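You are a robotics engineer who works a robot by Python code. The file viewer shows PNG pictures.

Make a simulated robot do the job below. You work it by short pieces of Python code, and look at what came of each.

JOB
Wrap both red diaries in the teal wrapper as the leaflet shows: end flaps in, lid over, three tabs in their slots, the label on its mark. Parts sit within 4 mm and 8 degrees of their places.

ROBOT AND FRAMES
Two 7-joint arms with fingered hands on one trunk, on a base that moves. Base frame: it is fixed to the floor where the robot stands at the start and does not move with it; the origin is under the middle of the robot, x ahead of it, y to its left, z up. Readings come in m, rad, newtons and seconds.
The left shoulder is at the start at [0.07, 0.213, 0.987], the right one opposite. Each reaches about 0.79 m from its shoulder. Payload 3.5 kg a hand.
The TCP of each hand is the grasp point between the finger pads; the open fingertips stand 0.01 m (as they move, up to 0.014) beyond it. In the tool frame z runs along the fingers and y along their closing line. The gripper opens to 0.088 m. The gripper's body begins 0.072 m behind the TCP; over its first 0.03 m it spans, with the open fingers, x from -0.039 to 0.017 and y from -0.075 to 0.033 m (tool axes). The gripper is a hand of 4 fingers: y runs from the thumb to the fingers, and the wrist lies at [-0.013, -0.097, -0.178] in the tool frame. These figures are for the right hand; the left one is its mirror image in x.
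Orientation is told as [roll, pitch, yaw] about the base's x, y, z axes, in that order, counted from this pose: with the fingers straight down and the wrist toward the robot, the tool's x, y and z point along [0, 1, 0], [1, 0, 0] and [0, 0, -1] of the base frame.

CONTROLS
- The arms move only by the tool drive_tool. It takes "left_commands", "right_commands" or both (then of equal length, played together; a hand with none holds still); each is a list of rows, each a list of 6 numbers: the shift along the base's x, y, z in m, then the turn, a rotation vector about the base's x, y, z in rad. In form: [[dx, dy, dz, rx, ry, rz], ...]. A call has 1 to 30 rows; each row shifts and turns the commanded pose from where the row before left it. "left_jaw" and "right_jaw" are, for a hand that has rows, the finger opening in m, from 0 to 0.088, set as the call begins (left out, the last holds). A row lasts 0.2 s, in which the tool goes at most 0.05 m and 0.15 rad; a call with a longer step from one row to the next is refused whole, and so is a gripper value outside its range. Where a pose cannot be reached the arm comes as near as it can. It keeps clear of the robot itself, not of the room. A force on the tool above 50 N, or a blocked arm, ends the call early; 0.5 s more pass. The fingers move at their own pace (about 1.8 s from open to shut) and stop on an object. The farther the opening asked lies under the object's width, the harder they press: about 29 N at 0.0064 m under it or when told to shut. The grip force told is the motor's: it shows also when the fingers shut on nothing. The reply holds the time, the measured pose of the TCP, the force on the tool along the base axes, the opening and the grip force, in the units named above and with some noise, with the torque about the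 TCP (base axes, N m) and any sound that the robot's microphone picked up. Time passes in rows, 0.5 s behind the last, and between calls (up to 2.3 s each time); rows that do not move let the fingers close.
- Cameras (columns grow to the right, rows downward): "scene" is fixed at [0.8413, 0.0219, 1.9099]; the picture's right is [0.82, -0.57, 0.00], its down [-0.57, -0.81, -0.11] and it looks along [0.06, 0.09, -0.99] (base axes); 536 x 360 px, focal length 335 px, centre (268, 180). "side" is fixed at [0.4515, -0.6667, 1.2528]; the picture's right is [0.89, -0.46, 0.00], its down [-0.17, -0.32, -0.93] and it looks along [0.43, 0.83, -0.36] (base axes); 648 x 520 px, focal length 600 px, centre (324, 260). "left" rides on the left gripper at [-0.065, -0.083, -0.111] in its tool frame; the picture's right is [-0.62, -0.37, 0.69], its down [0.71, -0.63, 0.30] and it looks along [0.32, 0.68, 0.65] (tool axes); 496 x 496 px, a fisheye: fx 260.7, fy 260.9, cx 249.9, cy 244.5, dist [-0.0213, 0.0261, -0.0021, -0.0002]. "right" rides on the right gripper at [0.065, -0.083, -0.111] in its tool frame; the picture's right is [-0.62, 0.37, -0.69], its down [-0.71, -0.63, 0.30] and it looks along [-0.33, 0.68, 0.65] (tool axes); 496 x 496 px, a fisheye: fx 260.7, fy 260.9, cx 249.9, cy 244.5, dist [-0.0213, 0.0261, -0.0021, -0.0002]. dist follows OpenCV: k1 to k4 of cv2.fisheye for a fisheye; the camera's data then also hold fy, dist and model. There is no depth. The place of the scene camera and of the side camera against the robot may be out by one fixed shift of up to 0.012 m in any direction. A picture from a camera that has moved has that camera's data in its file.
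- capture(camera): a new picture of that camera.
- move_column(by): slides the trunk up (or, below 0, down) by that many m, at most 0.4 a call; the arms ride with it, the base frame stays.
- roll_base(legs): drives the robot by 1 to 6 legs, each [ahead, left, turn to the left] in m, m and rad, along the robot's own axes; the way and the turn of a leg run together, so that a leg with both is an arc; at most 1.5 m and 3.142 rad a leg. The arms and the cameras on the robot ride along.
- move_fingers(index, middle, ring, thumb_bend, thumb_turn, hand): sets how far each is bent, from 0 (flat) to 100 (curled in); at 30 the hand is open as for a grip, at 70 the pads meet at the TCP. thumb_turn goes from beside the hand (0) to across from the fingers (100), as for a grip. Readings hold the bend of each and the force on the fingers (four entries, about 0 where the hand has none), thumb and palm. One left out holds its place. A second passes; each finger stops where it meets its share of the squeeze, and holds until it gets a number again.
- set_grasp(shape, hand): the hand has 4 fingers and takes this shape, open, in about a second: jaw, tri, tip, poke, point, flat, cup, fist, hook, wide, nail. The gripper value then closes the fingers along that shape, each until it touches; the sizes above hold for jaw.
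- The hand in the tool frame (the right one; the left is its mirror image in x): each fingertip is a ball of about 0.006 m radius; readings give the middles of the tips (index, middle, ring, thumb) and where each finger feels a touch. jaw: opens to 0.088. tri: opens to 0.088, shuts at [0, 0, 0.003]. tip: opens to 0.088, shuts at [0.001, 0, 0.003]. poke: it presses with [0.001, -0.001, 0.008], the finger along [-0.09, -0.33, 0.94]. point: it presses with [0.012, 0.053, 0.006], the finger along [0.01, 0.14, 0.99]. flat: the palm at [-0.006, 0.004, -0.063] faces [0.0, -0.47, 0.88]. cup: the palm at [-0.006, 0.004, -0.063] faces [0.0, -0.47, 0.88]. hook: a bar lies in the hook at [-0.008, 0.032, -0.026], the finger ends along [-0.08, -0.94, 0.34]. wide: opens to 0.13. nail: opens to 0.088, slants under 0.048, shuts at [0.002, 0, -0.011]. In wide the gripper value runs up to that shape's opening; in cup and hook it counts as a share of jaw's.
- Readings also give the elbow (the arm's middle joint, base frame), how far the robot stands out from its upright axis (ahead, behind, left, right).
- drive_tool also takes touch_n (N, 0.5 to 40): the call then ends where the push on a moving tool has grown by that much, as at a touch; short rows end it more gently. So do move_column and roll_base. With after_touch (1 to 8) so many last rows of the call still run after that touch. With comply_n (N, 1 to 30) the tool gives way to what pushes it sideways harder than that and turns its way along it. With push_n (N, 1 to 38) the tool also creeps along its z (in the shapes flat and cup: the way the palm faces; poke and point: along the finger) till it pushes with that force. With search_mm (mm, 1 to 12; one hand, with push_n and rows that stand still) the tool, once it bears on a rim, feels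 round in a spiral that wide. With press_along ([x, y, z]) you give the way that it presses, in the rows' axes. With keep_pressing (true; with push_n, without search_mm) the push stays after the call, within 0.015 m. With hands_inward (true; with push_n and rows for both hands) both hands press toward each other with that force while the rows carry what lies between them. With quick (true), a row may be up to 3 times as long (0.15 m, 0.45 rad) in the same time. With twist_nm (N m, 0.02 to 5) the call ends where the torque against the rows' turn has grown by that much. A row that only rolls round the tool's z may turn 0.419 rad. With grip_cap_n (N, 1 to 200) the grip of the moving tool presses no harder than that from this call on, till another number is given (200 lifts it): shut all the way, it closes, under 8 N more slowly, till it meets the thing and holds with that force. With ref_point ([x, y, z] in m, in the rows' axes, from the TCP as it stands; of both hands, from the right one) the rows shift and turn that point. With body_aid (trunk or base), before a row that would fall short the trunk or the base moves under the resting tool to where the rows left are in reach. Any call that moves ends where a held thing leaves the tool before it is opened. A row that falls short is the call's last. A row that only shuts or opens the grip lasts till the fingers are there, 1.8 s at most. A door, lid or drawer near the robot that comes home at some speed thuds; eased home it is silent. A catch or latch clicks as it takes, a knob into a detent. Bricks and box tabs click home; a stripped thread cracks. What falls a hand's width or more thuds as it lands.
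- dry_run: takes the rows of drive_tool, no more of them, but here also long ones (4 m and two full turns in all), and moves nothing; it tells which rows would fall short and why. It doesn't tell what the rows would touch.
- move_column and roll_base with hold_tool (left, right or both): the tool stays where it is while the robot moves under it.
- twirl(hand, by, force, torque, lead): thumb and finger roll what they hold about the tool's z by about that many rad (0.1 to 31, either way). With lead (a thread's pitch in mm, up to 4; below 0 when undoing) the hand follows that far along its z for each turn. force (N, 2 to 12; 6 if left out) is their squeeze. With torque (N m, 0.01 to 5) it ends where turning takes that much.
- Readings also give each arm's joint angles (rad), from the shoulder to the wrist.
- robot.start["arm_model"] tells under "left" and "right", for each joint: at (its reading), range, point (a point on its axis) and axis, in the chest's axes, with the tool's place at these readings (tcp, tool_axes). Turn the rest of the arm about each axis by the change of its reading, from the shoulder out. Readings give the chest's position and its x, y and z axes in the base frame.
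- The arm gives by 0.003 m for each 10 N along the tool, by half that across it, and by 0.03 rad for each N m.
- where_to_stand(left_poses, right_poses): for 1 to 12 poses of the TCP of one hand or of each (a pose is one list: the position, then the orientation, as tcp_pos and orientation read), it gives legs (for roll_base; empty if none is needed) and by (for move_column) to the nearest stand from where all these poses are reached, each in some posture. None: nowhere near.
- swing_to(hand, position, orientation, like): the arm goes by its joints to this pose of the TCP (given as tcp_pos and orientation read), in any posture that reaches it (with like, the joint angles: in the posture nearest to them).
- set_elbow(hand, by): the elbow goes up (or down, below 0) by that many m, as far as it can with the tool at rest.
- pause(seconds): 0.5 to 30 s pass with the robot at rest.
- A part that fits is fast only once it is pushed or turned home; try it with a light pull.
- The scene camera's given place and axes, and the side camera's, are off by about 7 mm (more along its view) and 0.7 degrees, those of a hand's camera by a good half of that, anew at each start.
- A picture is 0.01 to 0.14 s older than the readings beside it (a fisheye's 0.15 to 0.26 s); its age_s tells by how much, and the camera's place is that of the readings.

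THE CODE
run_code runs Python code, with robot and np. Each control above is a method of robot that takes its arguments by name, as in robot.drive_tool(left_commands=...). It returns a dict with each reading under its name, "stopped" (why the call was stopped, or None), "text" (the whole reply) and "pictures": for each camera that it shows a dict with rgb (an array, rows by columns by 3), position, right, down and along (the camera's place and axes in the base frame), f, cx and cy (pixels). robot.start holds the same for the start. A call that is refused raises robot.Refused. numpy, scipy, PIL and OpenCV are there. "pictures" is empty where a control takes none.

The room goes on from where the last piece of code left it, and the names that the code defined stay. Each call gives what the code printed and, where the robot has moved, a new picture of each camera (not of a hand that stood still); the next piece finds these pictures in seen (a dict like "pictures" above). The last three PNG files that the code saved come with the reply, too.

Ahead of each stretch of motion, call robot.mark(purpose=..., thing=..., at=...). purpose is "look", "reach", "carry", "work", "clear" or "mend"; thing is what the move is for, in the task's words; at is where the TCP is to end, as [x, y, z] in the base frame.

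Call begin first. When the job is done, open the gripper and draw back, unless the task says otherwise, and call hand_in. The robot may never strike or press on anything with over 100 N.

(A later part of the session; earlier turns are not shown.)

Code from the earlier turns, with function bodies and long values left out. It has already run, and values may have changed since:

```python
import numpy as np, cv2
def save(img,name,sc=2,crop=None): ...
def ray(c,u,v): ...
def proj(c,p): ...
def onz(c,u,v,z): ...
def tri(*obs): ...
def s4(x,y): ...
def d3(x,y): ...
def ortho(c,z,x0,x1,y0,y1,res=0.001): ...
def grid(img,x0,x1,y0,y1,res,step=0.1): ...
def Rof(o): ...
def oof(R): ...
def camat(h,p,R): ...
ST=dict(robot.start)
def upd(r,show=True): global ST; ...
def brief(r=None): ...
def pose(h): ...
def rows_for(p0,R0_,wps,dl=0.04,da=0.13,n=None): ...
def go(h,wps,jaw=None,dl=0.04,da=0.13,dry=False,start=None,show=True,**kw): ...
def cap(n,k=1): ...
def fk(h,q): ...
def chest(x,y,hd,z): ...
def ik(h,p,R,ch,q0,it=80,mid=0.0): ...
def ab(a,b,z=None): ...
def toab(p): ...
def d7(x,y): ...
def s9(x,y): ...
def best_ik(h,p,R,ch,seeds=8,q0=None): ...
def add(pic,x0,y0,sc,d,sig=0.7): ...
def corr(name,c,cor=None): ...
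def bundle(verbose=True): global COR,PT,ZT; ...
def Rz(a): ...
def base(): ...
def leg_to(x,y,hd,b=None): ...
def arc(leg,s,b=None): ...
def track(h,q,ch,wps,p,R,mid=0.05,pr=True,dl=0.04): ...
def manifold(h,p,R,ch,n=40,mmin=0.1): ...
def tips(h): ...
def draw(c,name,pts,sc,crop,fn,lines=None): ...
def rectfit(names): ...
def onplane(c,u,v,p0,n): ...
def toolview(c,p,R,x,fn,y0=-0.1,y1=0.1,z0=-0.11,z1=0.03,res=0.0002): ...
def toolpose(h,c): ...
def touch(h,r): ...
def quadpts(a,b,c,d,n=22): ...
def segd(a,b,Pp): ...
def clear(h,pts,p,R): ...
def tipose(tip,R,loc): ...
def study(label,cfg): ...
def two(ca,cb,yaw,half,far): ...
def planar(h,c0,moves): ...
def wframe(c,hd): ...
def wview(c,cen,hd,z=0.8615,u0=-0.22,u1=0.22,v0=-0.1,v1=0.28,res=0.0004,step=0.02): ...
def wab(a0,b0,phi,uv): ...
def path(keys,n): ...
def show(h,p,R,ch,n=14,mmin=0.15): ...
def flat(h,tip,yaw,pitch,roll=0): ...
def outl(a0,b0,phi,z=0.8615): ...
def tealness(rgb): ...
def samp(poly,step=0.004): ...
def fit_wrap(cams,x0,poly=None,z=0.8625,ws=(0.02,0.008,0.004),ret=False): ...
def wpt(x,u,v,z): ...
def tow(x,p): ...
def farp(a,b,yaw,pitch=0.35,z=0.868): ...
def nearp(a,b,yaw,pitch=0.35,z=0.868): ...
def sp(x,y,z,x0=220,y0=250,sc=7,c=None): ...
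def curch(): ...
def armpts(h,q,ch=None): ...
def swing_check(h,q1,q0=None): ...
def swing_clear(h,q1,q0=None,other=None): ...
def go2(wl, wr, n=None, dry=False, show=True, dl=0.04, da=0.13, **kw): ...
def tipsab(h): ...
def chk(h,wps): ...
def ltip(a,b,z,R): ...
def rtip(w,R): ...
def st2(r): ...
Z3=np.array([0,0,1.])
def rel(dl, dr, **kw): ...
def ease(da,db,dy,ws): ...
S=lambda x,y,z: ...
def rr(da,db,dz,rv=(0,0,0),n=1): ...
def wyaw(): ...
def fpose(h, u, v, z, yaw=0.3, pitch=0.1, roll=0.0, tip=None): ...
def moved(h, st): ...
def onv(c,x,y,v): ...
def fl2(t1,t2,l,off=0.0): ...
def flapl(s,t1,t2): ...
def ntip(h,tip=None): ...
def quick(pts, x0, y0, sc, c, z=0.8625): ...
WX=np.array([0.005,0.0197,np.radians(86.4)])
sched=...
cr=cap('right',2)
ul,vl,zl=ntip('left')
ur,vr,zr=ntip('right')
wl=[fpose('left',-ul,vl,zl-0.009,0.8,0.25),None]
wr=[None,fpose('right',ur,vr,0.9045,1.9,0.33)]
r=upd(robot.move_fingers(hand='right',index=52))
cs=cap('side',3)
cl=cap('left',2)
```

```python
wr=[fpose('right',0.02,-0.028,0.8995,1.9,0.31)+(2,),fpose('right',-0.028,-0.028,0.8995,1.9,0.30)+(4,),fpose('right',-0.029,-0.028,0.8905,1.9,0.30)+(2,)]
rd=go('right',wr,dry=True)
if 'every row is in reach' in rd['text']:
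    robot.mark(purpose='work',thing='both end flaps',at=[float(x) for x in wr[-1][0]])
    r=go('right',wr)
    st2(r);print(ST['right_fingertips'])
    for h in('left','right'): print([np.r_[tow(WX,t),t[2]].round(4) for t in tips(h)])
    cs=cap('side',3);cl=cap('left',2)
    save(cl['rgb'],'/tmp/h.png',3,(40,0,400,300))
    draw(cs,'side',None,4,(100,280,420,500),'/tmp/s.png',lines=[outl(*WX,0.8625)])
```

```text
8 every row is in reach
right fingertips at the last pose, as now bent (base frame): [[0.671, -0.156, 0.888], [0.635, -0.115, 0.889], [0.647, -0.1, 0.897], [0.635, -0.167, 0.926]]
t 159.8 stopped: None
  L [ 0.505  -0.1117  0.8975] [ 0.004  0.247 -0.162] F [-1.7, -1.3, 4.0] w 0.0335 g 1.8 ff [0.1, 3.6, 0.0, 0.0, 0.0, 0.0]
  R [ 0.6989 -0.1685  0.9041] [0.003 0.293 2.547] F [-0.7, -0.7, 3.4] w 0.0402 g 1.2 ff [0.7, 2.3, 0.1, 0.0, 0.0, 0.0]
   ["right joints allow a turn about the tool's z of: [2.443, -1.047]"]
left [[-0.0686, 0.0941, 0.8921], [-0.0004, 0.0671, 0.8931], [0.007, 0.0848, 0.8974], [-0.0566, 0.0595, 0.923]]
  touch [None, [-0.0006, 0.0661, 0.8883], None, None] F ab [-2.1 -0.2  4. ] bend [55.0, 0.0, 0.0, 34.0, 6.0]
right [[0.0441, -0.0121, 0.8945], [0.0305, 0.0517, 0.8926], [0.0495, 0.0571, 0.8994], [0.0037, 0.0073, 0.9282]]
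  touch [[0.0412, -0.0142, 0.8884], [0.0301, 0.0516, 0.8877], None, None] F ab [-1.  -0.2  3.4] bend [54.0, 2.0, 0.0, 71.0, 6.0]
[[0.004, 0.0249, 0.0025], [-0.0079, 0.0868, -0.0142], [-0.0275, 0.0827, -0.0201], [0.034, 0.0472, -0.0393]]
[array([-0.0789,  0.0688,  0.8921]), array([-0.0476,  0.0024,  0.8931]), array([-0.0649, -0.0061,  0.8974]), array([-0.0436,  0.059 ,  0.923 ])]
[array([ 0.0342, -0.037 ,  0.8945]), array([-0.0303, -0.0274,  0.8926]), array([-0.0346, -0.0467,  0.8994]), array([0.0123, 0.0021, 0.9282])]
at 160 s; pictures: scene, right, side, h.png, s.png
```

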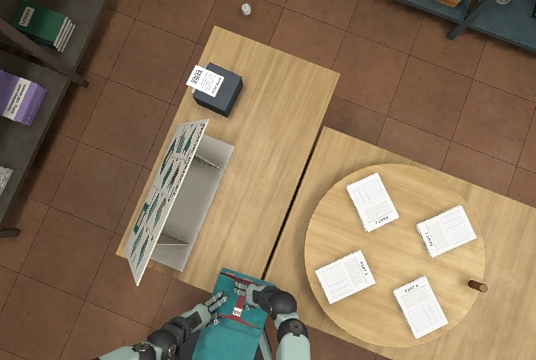

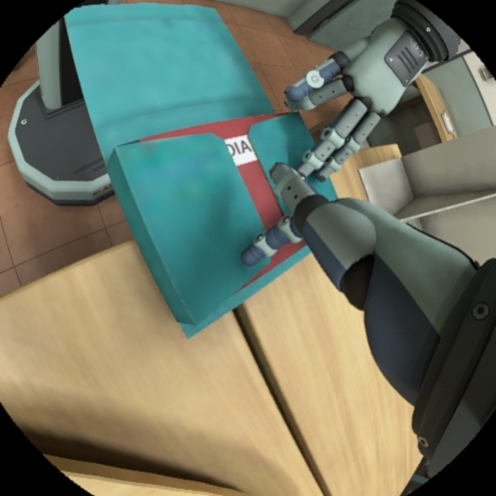

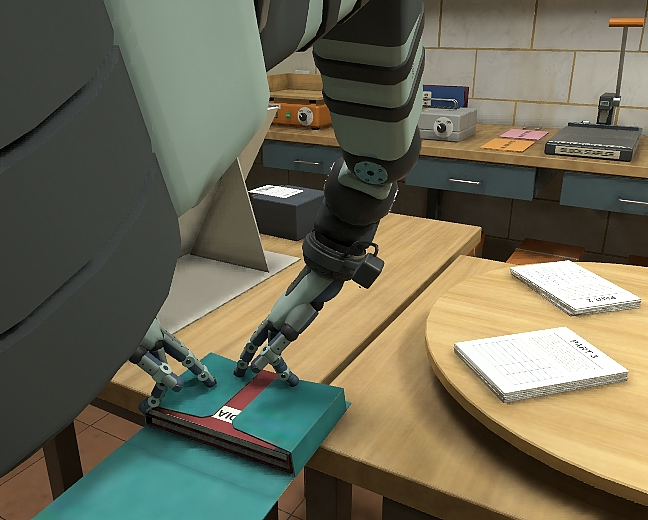

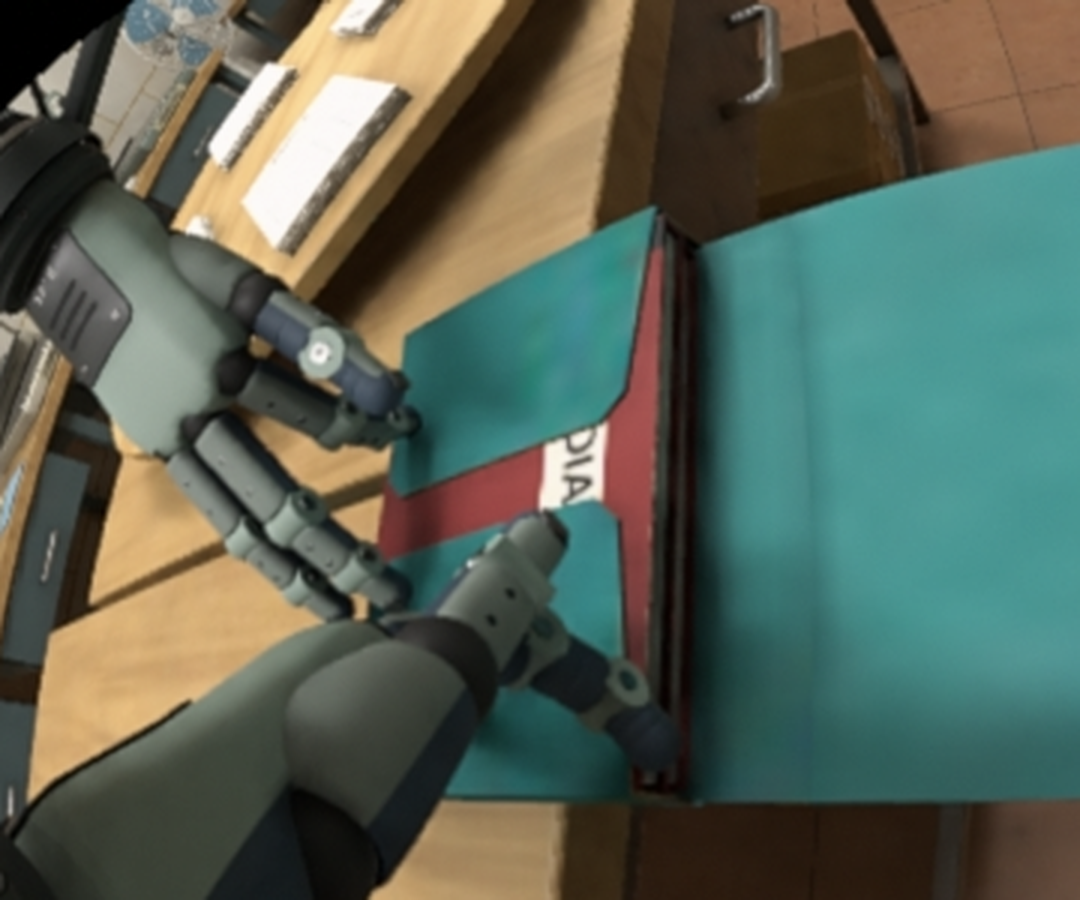

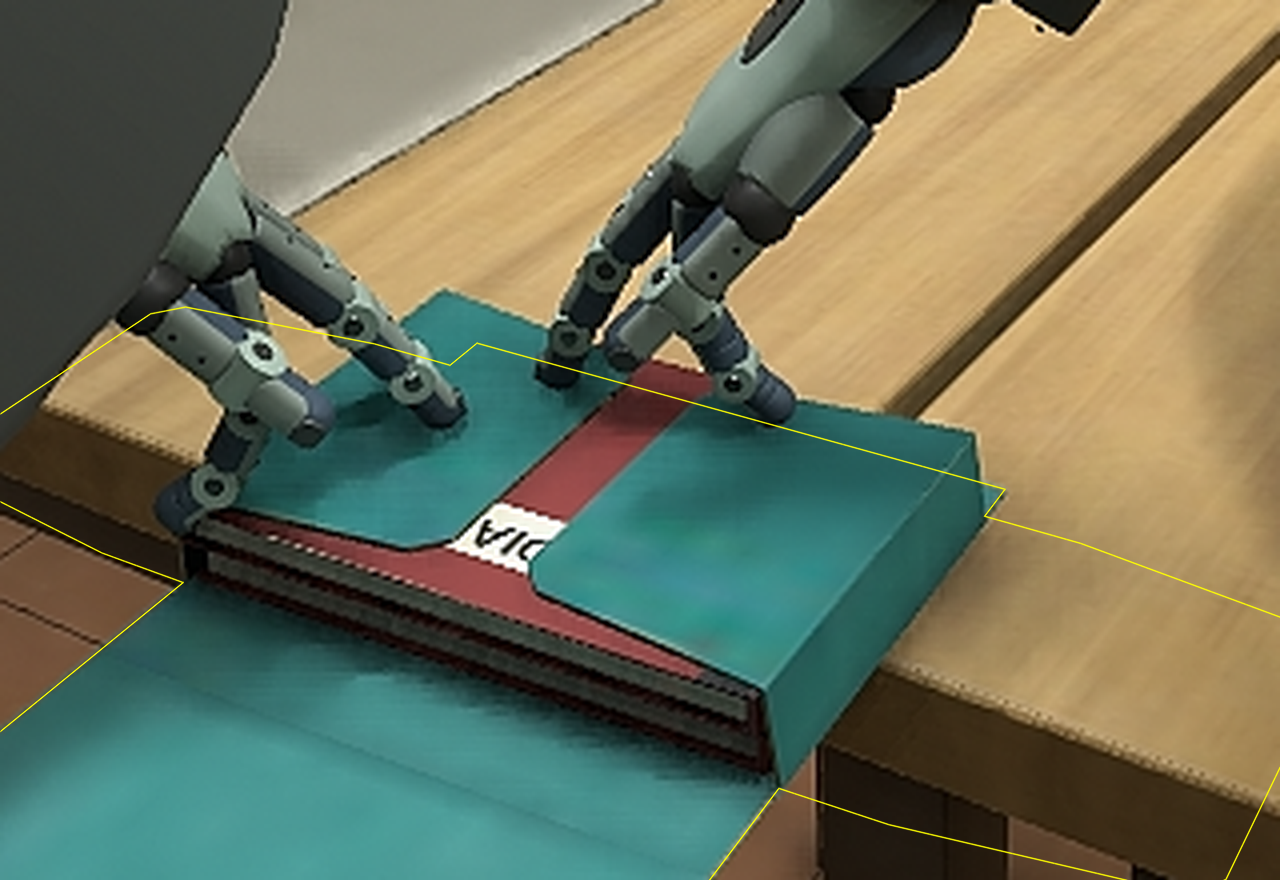

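```python
SP=[((0.0088,0.089,-0.0164),0.007),((0.0088,0.0785,-0.0265),0.0083),((0.008,0.058,-0.043),0.0095),((0.006,0.02,-0.068),0.012)]
SP+= [((x+0.0188,y-0.0068,z-0.004),r) for (x,y,z),r in SP[:3]]+[((-0.034,0.047,-0.0385),0.009),((-0.036,0.027,-0.052),0.011)]
SPC=np.array([s[0] for s in SP]);SPR=np.array([s[1] for s in SP])
def lidpt(t1,t2,l,off=0.0):
    t1,t2=np.radians([t1,t2]);t=t1+t2
    return np.array([0.0595+0.031*np.cos(t1)+l*np.cos(t)+off*np.sin(t),0.862+0.031*np.sin(t1)+l*np.sin(t)-off*np.cos(t)])
def lidpose(t1,t2,l,u,yaw,pitch,extra=0.0,pr=False):
    t=np.radians(t1+t2);n=np.array([np.sin(t),-np.cos(t)]);h2=lidpt(t1,t2,0);off=0.008
    for _ in range(3):
        v,z=lidpt(t1,t2,l,off);p,R=fpose('left',u,v,z,yaw,pitch)
        W=p+SPC@R.T;UV=np.array([np.r_[tow(WX,w),w[2]] for w in W])
        d=(UV[:,1:]-h2)@n-SPR-0.00075;d=d+np.maximum(0,np.abs(UV[:,0])-0.088)*0.6
        off-=d.min()-extra
    v,z=lidpt(t1,t2,l,off)
    if pr: print((t1,t2),'tip v %.3f z %.3f off %.3f sphere %d'%(v,z,off,d.argmin()))
    return fpose('left',u,v,z,yaw,pitch)
def lidl(t1,t2,t3=0):
    a=lidpt(t1,t2,0);b=lidpt(t1,t2,0.1215);t=np.radians(t1+t2+t3);c=b+0.0275*np.array([np.cos(t),np.sin(t)])
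    P=[(0.0595,0.862),a,b,c]
    return [np.array([wpt(WX,s*0.088,v,z) for v,z in P]) for s in(1,-1)]+[np.array([wpt(WX,s*0.088,v,z) for s in(1,-1)]) for v,z in P]
ap=[fpose('left',0.055,0.012,0.912,0.8,0.25)+(1,),fpose('left',0.128,0.13,0.905,1.1,0.0)+(4,),fpose('left',0.132,0.145,0.865,1.15,-0.15)+(2,),fpose('left',0.125,0.145,0.826,1.15,-0.28)+(2,),fpose('left',0.085,0.145,0.825,1.15,-0.28)+(2,),lidpose(0,0,0.055,0.056,1.15,-0.28,0.006,True)+(1,)]
LS=[(14,7,1.15,-0.28,2),(30,14,1.1,-0.25,2),(48,20,1.05,-0.2,2),(66,24,1.0,-0.12,2),(78,25,0.9,-0.06,1),(86,26,0.8,0.0,2)]
up=[lidpose(a,b,0.055,0.052,y,p,0,True)+(n,) for a,b,y,p,n in LS]
LS2=[(90,32,0.7,0.03,2),(90,45,0.6,0.06,2),(90,60,0.5,0.08,2),(90,75,0.4,0.08,2),(90,87,0.35,0.08,2)]
dn=[lidpose(a,b,0.053,0.05,y,p,0,True)+(n,) for a,b,y,p,n in LS2]
chk('left',ap+up+dn)
go('left',ap+up,dry=True)
```

```text
(0, 0) tip v 0.145 z 0.829 off 0.033 sphere 2
(14, 7) tip v 0.149 z 0.869 off 0.021 sphere 2
(30, 14) tip v 0.141 z 0.900 off 0.022 sphere 5
(48, 20) tip v 0.120 z 0.928 off 0.021 sphere 4
(66, 24) tip v 0.092 z 0.945 off 0.020 sphere 4
(78, 25) tip v 0.070 z 0.950 off 0.017 sphere 4
(86, 26) tip v 0.054 z 0.949 off 0.014 sphere 4
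(90, 32) tip v 0.041 z 0.944 off 0.011 sphere 4
(90, 45) tip v 0.028 z 0.936 off 0.008 sphere 4
(90, 60) tip v 0.017 z 0.926 off 0.007 sphere 0
(90, 75) tip v 0.010 z 0.914 off 0.007 sphere 0
(90, 87) tip v 0.007 z 0.903 off 0.007 sphere 0
now clr 0.097
 err 0.0000 [ 2.05  0.23  0.64  1.97  0.36  0.09 -0.88] clr 0.101 elbow [-0.203  0.317  1.35 ] wrist [-0.111  0.17   1.115]
 err 0.0001 [ 2.04  0.79  0.27  2.27 -0.05  0.16 -1.8 ] clr 0.174 elbow [-0.295  0.459  1.307] wrist [-0.224  0.301  1.067]
 err 0.0001 [ 1.75  0.88  0.28  2.11 -0.29  0.03 -2.07] clr 0.193 elbow [-0.304  0.475  1.244] wrist [-0.241  0.328  0.998]
 err 0.0000 [ 1.44  0.84  0.39  1.89 -0.5  -0.08 -2.14] clr 0.206 elbow [-0.299  0.466  1.182] wrist [-0.248  0.334  0.931]
 err 0.0000 [ 1.39  0.76  0.45  1.93 -0.5   0.04 -2.13] clr 0.209 elbow [-0.28   0.45   1.171] wrist [-0.246  0.295  0.93 ]
 err 0.0000 [ 1.37  0.7   0.49  1.96 -0.49  0.13 -2.12] clr 0.209 elbow [-0.268  0.437  1.164] wrist [-0.244  0.266  0.933]
 err 0.0000 [ 1.5   0.75  0.46  2.11 -0.43  0.18 -2.11] clr 0.211 elbow [-0.272  0.448  1.195] wrist [-0.247  0.261  0.974]
 err 0.0000 [ 1.62  0.78  0.46  2.23 -0.36  0.28 -2.04] clr 0.212 elbow [-0.275  0.454  1.222] wrist [-0.248  0.254  1.011]
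 err 0.0001 [ 1.78  0.75  0.48  2.3  -0.23  0.35 -1.85] clr 0.198 elbow [-0.27   0.45   1.258] wrist [-0.233  0.245  1.051]
 err 0.0001 [ 1.93  0.66  0.52  2.3  -0.05  0.36 -1.57] clr 0.173 elbow [-0.257  0.43   1.298] wrist [-0.208  0.232  1.084]
 err 0.0001 [ 1.99  0.57  0.57  2.29  0.06  0.42 -1.32] clr 0.163 elbow [-0.243  0.407  1.319] wrist [-0.196  0.214  1.101]
 err 0.0001 [ 2.04  0.46  0.61  2.27  0.19  0.45 -1.07] clr 0.159 elbow [-0.229  0.38   1.337] wrist [-0.187  0.196  1.112]
 err 0.0001 [ 2.04  0.37  0.65  2.24  0.28  0.49 -0.86] clr 0.158 elbow [-0.217  0.355  1.342] wrist [-0.182  0.177  1.112]
 err 0.0000 [ 2.03  0.28  0.68  2.2   0.37  0.5  -0.67] clr 0.155 elbow [-0.206  0.331  1.344] wrist [-0.175  0.161  1.109]
 err 0.0000 [ 2.01  0.2   0.71  2.15  0.46  0.51 -0.49] clr 0.155 elbow [-0.195  0.308  1.34 ] wrist [-0.169  0.145  1.102]
 err 0.0000 [ 1.97  0.13  0.73  2.11  0.54  0.55 -0.32] clr 0.157 elbow [-0.186  0.287  1.33 ] wrist [-0.169  0.129  1.09 ]
 err 0.0000 [ 1.93  0.09  0.73  2.08  0.58  0.57 -0.24] clr 0.156 elbow [-0.18   0.276  1.32 ] wrist [-0.169  0.121  1.079]
23 every row is in reach
left fingertips at the last pose, as now bent (base frame): [[0.485, -0.16, 0.934], [0.555, -0.144, 0.95], [0.55, -0.124, 0.952], [0.506, -0.18, 0.972]]
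at 160 s; pictures: scene, side
```

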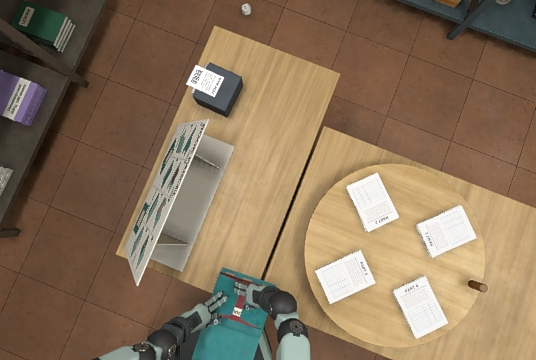

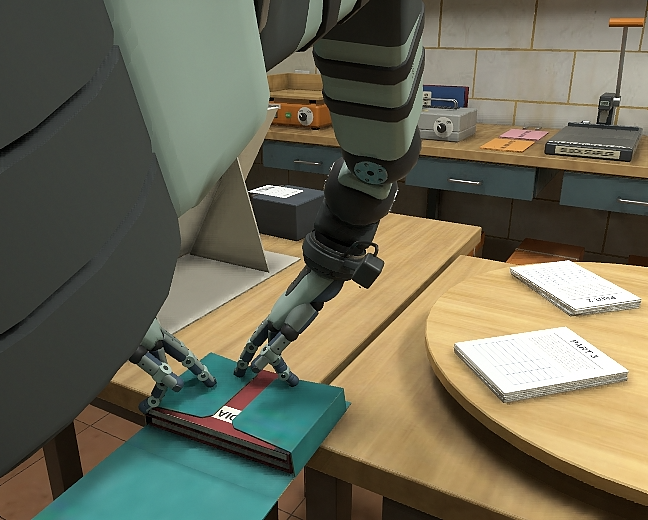

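```python
robot.mark(purpose='work',thing='both end flaps',at=[float(x) for x in pose('right')[0]-0.003*Z3])
r=upd(robot.drive_tool(right_commands=[[0,0,0,0,0,0]]*2,push_n=6.5,press_along=[0,0,-1],keep_pressing=True),False)
robot.mark(purpose='reach',thing='lid',at=[float(x) for x in ap[-1][0]])
r=go('left',ap)
st2(r)
if not r['stopped'] and max(r['left_finger forces'])<0.8:
    robot.mark(purpose='work',thing='back wall and lid',at=[float(x) for x in up[4][0]])
    r=go('left',up[:5])
    st2(r)
cs=cap('side',3);cr=cap('right',2);cl=cap('left',2)
save(np.hstack([cl['rgb'],cr['rgb']]),'/tmp/h.png',1.8)
draw(cs,'side',None,3,(60,180,460,520),'/tmp/s.png',lines=lidl(78,25))
```

```text
t 164.4 stopped: None
  L [ 0.4019 -0.1641  0.789 ] [-0.005 -0.274 -0.505] F [-0.5, 0.1, -0.2] w 0.0335 g 0.0 ff [0.0, 0.0, 0.0, 0.1, 0.0, 0.0]
  R [ 0.7005 -0.169   0.9033] [0.004 0.29  2.545] F [-0.3, -1.2, 5.7] w 0.042 g 3.1 ff [3.2, 2.4, 0.0, 0.0, 0.1, 0.1]
   ["left joints allow a turn about the tool's z of: [2.094, -1.396]"]
left [[-0.1934, 0.1071, 0.7959], [-0.1438, 0.0664, 0.8283], [-0.1302, 0.0825, 0.831], [-0.2027, 0.0881, 0.8389]]
  touch [] F ab [-0.4  0.4 -0.2] bend [55.0, 0.0, 0.0, 34.0, 6.0]
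right [[0.0473, -0.0148, 0.8946], [0.0315, 0.0518, 0.8925], [0.0507, 0.0559, 0.8988], [0.0049, 0.0061, 0.9276]]
  touch [[0.0445, -0.017, 0.888], [0.0326, 0.0521, 0.8883], None, None] F ab [-0.9 -0.8  5.7] bend [56.0, 2.0, 0.0, 71.0, 7.0]
t 166.8 stopped: None
  L [ 0.4515 -0.1427  0.9291] [ 0.005 -0.059 -0.259] F [-0.6, 0.1, -0.3] w 0.0335 g 0.3 ff [0.1, 0.1, 0.7, 0.0, 0.1, 0.0]
  R [ 0.6981 -0.1689  0.9048] [0.004 0.29  2.545] F [-0.5, -0.5, 3.5] w 0.0414 g 2.0 ff [3.0, 0.7, 0.0, 0.0, 0.0, 0.1]
   ["left joints allow a turn about the tool's z of: [2.443, -0.349]"]
left [[-0.1327, 0.0968, 0.9308], [-0.0711, 0.0652, 0.9502], [-0.0617, 0.0837, 0.9528], [-0.1314, 0.0692, 0.9701]]
  touch [None, None, [-0.0551, 0.0815, 0.9546], None] F ab [-0.4  0.4 -0.3] bend [55.0, 0.0, 0.0, 34.0, 6.0]
right [[0.0434, -0.0123, 0.8948], [0.0298, 0.0527, 0.8934], [0.0488, 0.0573, 0.9003], [0.0029, 0.0075, 0.9291]]
  touch [[0.0416, -0.0138, 0.8882], [0.0307, 0.0521, 0.8881], None, None] F ab [-0.7 -0.1  3.5] bend [53.0, 2.0, 0.0, 71.0, 6.0]
at 167 s; pictures: scene, left, side, h.png, s.png
```

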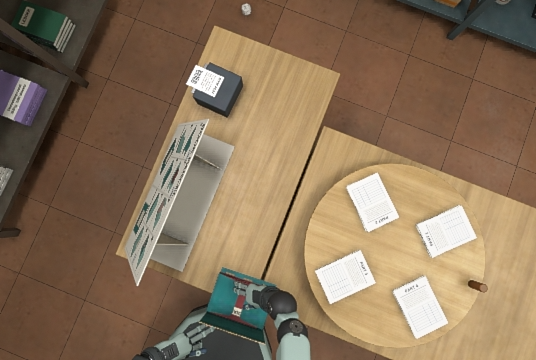

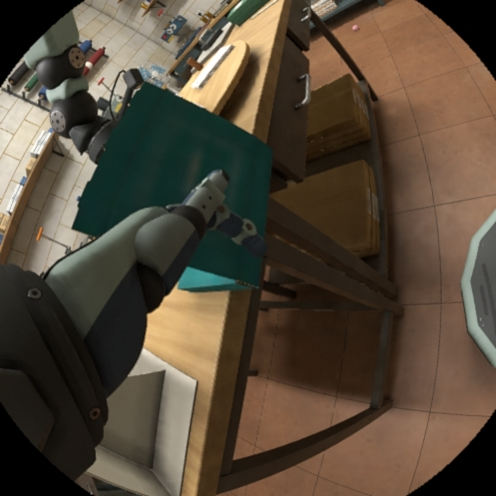

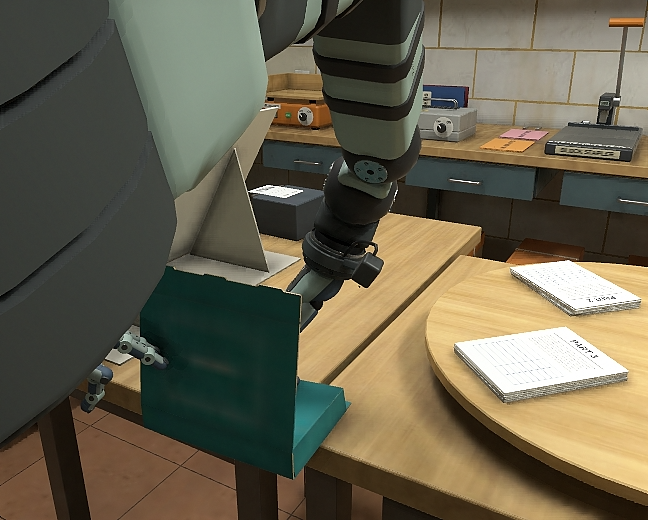

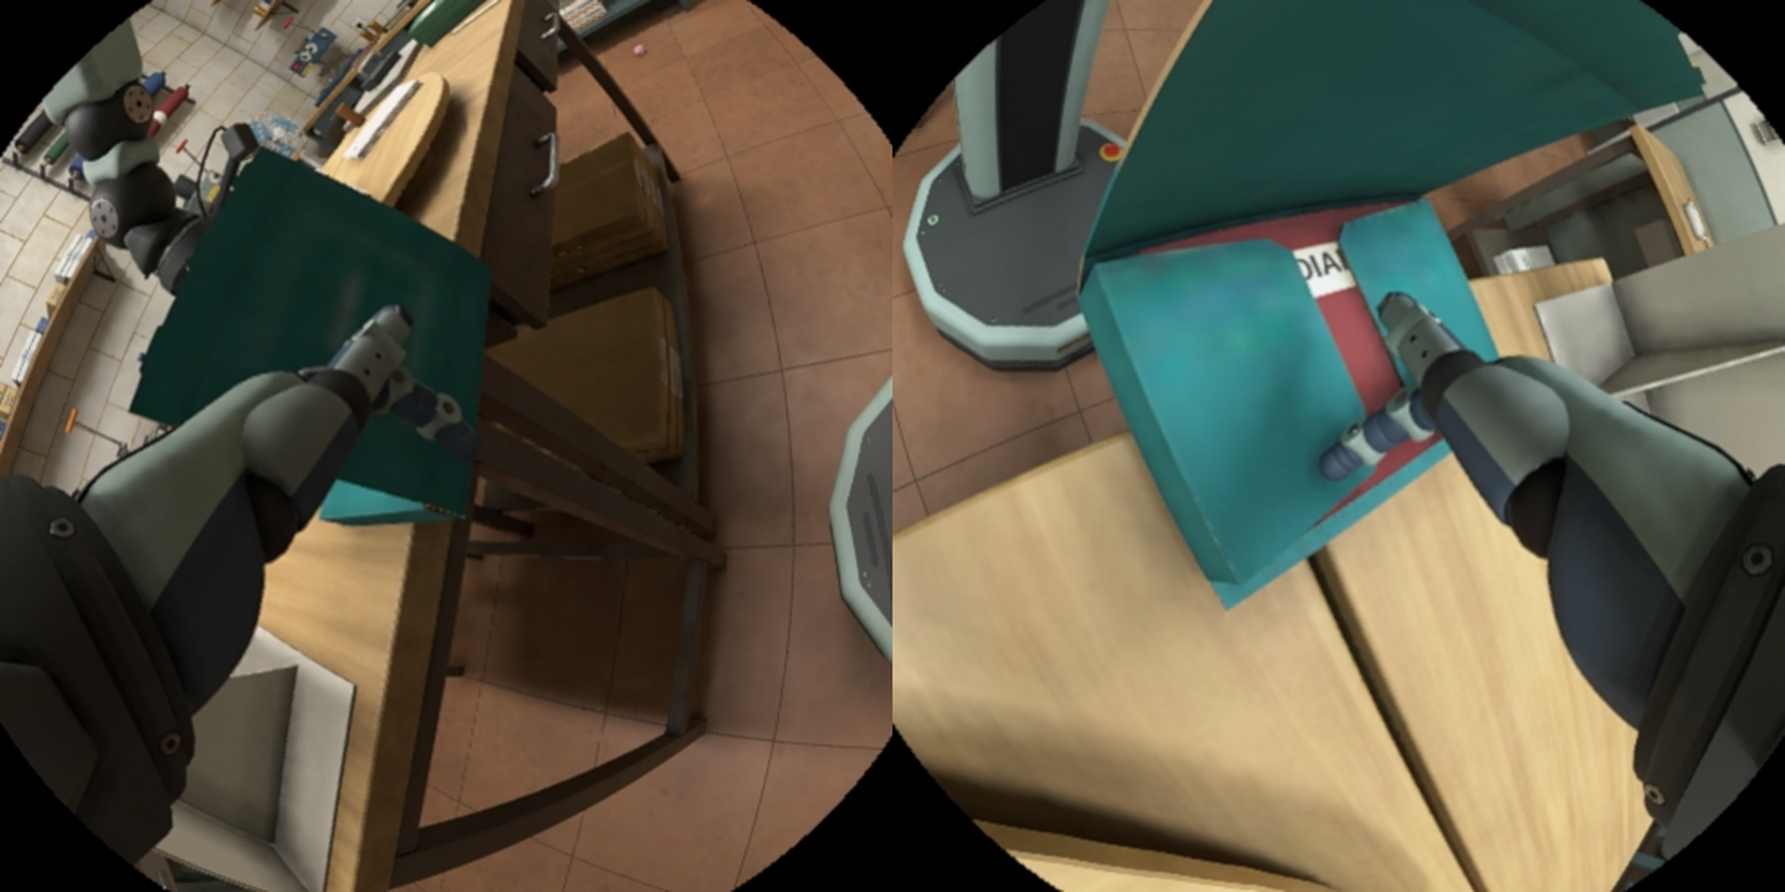

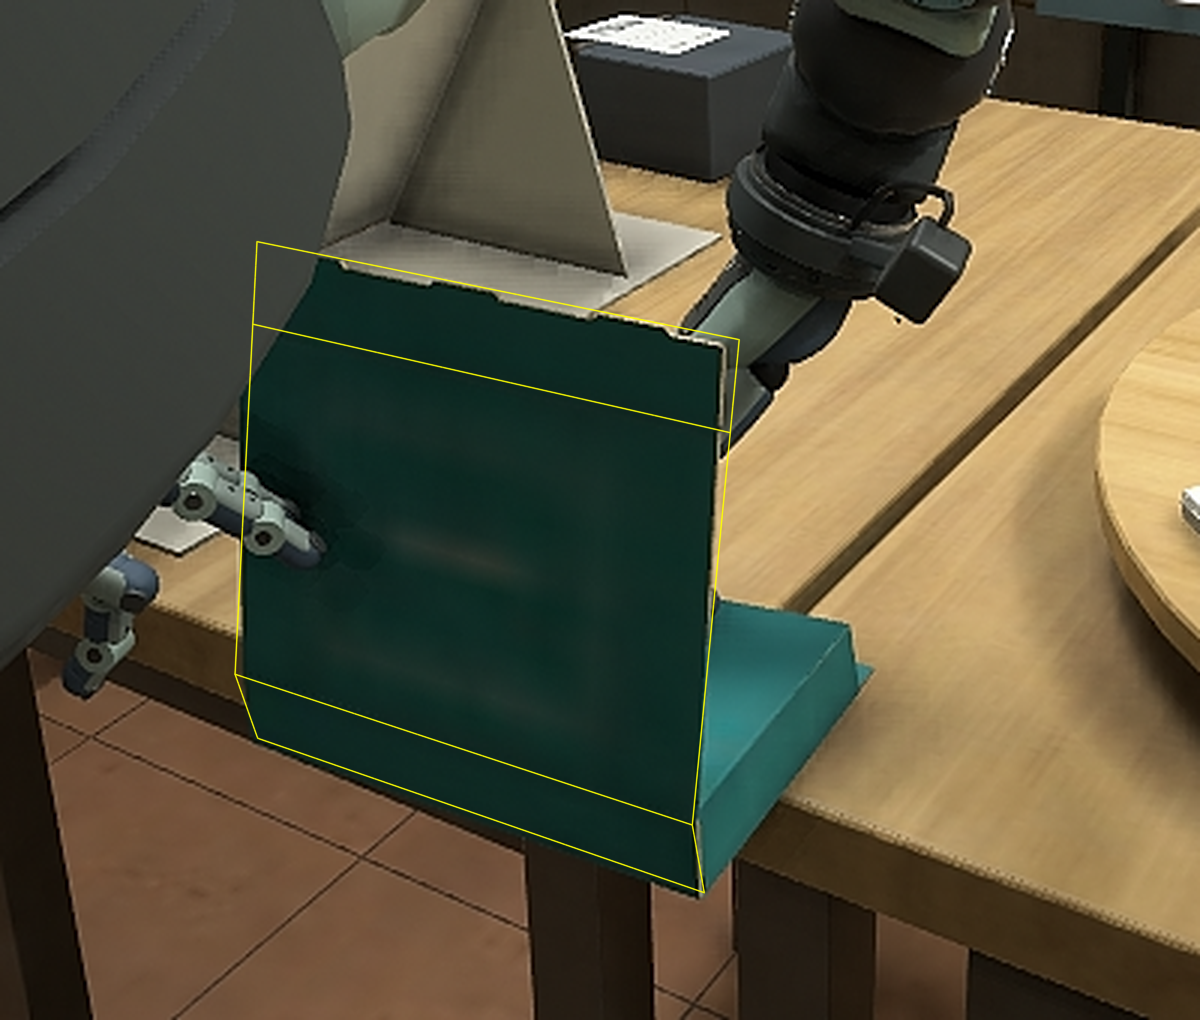

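```python
RS=[((0.034,0.047,-0.039),0.010),((0.036,0.027,-0.052),0.012),((0.03,0.0,-0.07),0.016),((0.015,-0.025,-0.09),0.025),((-0.008,-0.058,-0.125),0.037),((0.068,-0.088,-0.116),0.027),((0.04,-0.075,-0.12),0.014),((0.005,0.02,-0.068),0.013),((-0.013,-0.097,-0.178),0.045)]
RC=np.array([s[0] for s in RS]);RR_=np.array([s[1] for s in RS])
def liddist(t1,t2,pr_):
    p,R=pr_;W=p+RC@R.T;UV=np.array([np.r_[tow(WX,w),w[2]] for w in W]);t=np.radians(t1+t2)
    h2=lidpt(t1,t2,0);d=np.array([np.cos(t),np.sin(t)]);s=np.clip((UV[:,1:]-h2)@d,0,0.152)
    q=np.c_[np.clip(UV[:,0],-0.088,0.088),h2+s[:,None]*d];D=np.linalg.norm(UV-q,axis=1)-RR_
    return D.min().round(3),D.argmin()
for t2 in(20,25,30,35,40): print(t2,liddist(90,t2,pose('right')))
ur,vr,zr=ntip('right');print(ur,vr,zr)
seq=[((86,26,0.8,0.0),None,2),((90,30,0.72,0.02),(ur,vr-0.002,zr+0.003,1.9,0.28,0.12),2),((90,32,0.7,0.03),(ur+0.012,vr-0.004,zr+0.007,1.9,0.26,0.15),1),((90,40,0.63,0.05),(ur+0.065,vr-0.008,zr+0.008,1.85,0.25,0.12),2),((90,50,0.56,0.07),(ur+0.135,vr-0.012,zr+0.010,1.7,0.25,0.05),2),((90,57,0.52,0.08),(ur+0.17,vr-0.02,zr+0.018,1.45,0.22,0.0),2)]
wl=[];wr=[];ns=[];cur=pose('right')
for (a,b,y,p),rt,n in seq:
    wl.append(lidpose(a,b,0.054,0.05,y,p,-0.001));w=None if rt is None else fpose('right',*rt);wr.append(w);ns.append(n);cur=w or cur
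    print(a,b,liddist(a,b,cur),[np.r_[tow(WX,t),t[2]].round(3).tolist() for t in cur[0]+np.array(ST['right_fingertips'])[:3]@cur[1].T])
chk('right',wr[1:])
go2(wl,wr,n=ns,dry=True)
```

```text
20 (np.float64(0.011), np.int64(5))
25 (np.float64(0.011), np.int64(6))
30 (np.float64(0.003), np.int64(3))
35 (np.float64(-0.01), np.int64(3))
40 (np.float64(-0.022), np.int64(3))
-0.03275719263495631 -0.02704402985314608 0.8943117759355877
86 26 (np.float64(0.011), np.int64(5)) [[0.034, -0.036, 0.895], [-0.031, -0.027, 0.893], [-0.035, -0.046, 0.9]]
90 30 (np.float64(0.009), np.int64(3)) [[0.035, -0.036, 0.899], [-0.031, -0.029, 0.896], [-0.034, -0.049, 0.901]]
90 32 (np.float64(0.007), np.int64(3)) [[0.047, -0.038, 0.902], [-0.019, -0.031, 0.9], [-0.022, -0.051, 0.905]]
90 40 (np.float64(-0.0), np.int64(1)) [[0.1, -0.039, 0.902], [0.034, -0.035, 0.901], [0.032, -0.055, 0.906]]
90 50 (np.float64(0.043), np.int64(0)) [[0.17, -0.034, 0.903], [0.103, -0.039, 0.903], [0.104, -0.058, 0.909]]
90 57 (np.float64(0.07), np.int64(0)) [[0.202, -0.026, 0.908], [0.138, -0.046, 0.911], [0.144, -0.065, 0.918]]
now clr 0.205
 err 0.0001 [ 1.85  0.03  0.15  1.11 -0.3  -0.89 -1.49] clr 0.202 elbow [-0.101 -0.151  1.292] wrist [ 0.104 -0.061  1.103]
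 err 0.0000 [ 1.83  0.06  0.16  1.07 -0.31 -0.95 -1.49] clr 0.214 elbow [-0.098 -0.161  1.286] wrist [ 0.113 -0.075  1.104]
 err 0.0000 [ 1.87  0.16  0.09  1.16 -0.35 -0.9  -1.55] clr 0.266 elbow [-0.098 -0.194  1.299] wrist [ 0.111 -0.134  1.104]
 err 0.0000 [ 1.97  0.3  -0.02  1.33 -0.37 -0.75 -1.62] clr 0.337 elbow [-0.107 -0.238  1.322] wrist [ 0.089 -0.215  1.107]
 err 0.0000 [ 2.07  0.41 -0.07  1.5  -0.35 -0.57 -1.56] clr 0.376 elbow [-0.122 -0.274  1.343] wrist [ 0.056 -0.26   1.111]
11 every row is in reach
left fingertips at the last pose, as now bent (base frame): [[0.523, -0.157, 0.918], [0.586, -0.122, 0.927], [0.577, -0.105, 0.931], [0.552, -0.17, 0.954]]
right fingertips at the last pose, as now bent (base frame): [[0.773, -0.299, 0.905], [0.751, -0.238, 0.907], [0.77, -0.232, 0.914], [0.731, -0.288, 0.941]]
at 167 s; pictures: scene, side
```

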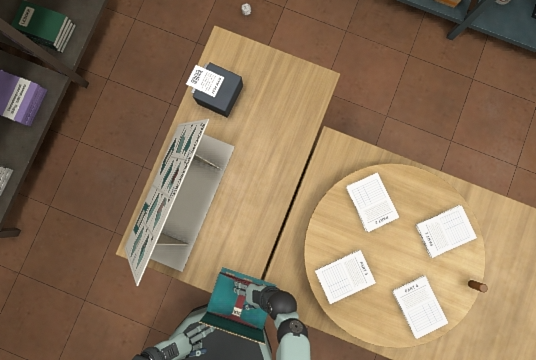

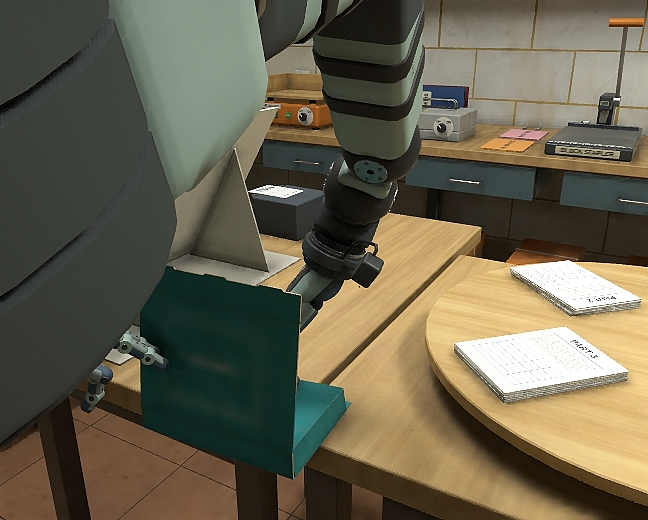

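```python
seq=[((86,26,0.8,0.0),None,2),((90,31,0.72,0.02),(ur,vr-0.002,zr+0.004,1.9,0.28,0.12),2),((90,33,0.7,0.03),(ur+0.012,vr-0.004,zr+0.009,1.9,0.26,0.15),1),((90,38,0.63,0.05),(ur+0.065,vr-0.008,zr+0.011,1.85,0.25,0.12),2),((90,49,0.56,0.07),(ur+0.135,vr-0.012,zr+0.013,1.7,0.25,0.05),2),((90,57,0.52,0.08),(ur+0.17,vr-0.02,zr+0.024,1.45,0.22,0.0),2)]
wl=[lidpose(a,b,0.054,0.05,y,p,-0.001) for (a,b,y,p),_,_ in seq];wr=[None if rt is None else fpose('right',*rt) for _,rt,_ in seq];ns=[n for *_,n in seq]
robot.mark(purpose='work',thing='lid',at=[float(x) for x in wl[-1][0]])
r=go2(wl,wr,n=ns)
st2(r)
cs=cap('side',3);cr=cap('right',2);cl=cap('left',2)
save(np.hstack([cl['rgb'],cr['rgb']]),'/tmp/h.png',1.8)
draw(cs,'side',None,4,(100,260,420,520),'/tmp/s.png',lines=lidl(90,57))
```

```text
t 170.3 stopped: None
  L [ 0.4969 -0.1437  0.9184] [0.    0.082 0.124] F [-0.8, -0.2, -0.4] w 0.0335 g 0.1 ff [0.0, 0.4, 0.1, 0.0, 0.1, 0.0]
  R [ 0.7879 -0.3186  0.9208] [-0.003  0.233  2.096] F [0.1, -0.4, 0.0] w 0.0408 g 0.1 ff [0.0, 0.0, 0.0, 0.0, 0.0, 0.1]
   ["left joints allow a turn about the tool's z of: [2.793, -1.571]", "right joints allow a turn about the tool's z of: [5.411, -2.618]"]
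left [[-0.0848, 0.0743, 0.9169], [-0.0139, 0.0672, 0.9268], [-0.0116, 0.0881, 0.9318], [-0.0684, 0.0471, 0.9528]]
  touch [None, [-0.0084, 0.0624, 0.9249], None, None] F ab [-0.8  0.3 -0.4] bend [55.0, 0.0, 0.0, 34.0, 6.0]
right [[0.0449, -0.1813, 0.9115], [0.0613, -0.1196, 0.9145], [0.0809, -0.1227, 0.9213], [0.0177, -0.1494, 0.948]]
  touch [] F ab [-0.1 -0.4  0. ] bend [52.0, 3.0, 0.0, 71.0, 6.0]
at 170 s; pictures: scene, right, left, side, h.png, s.png
```

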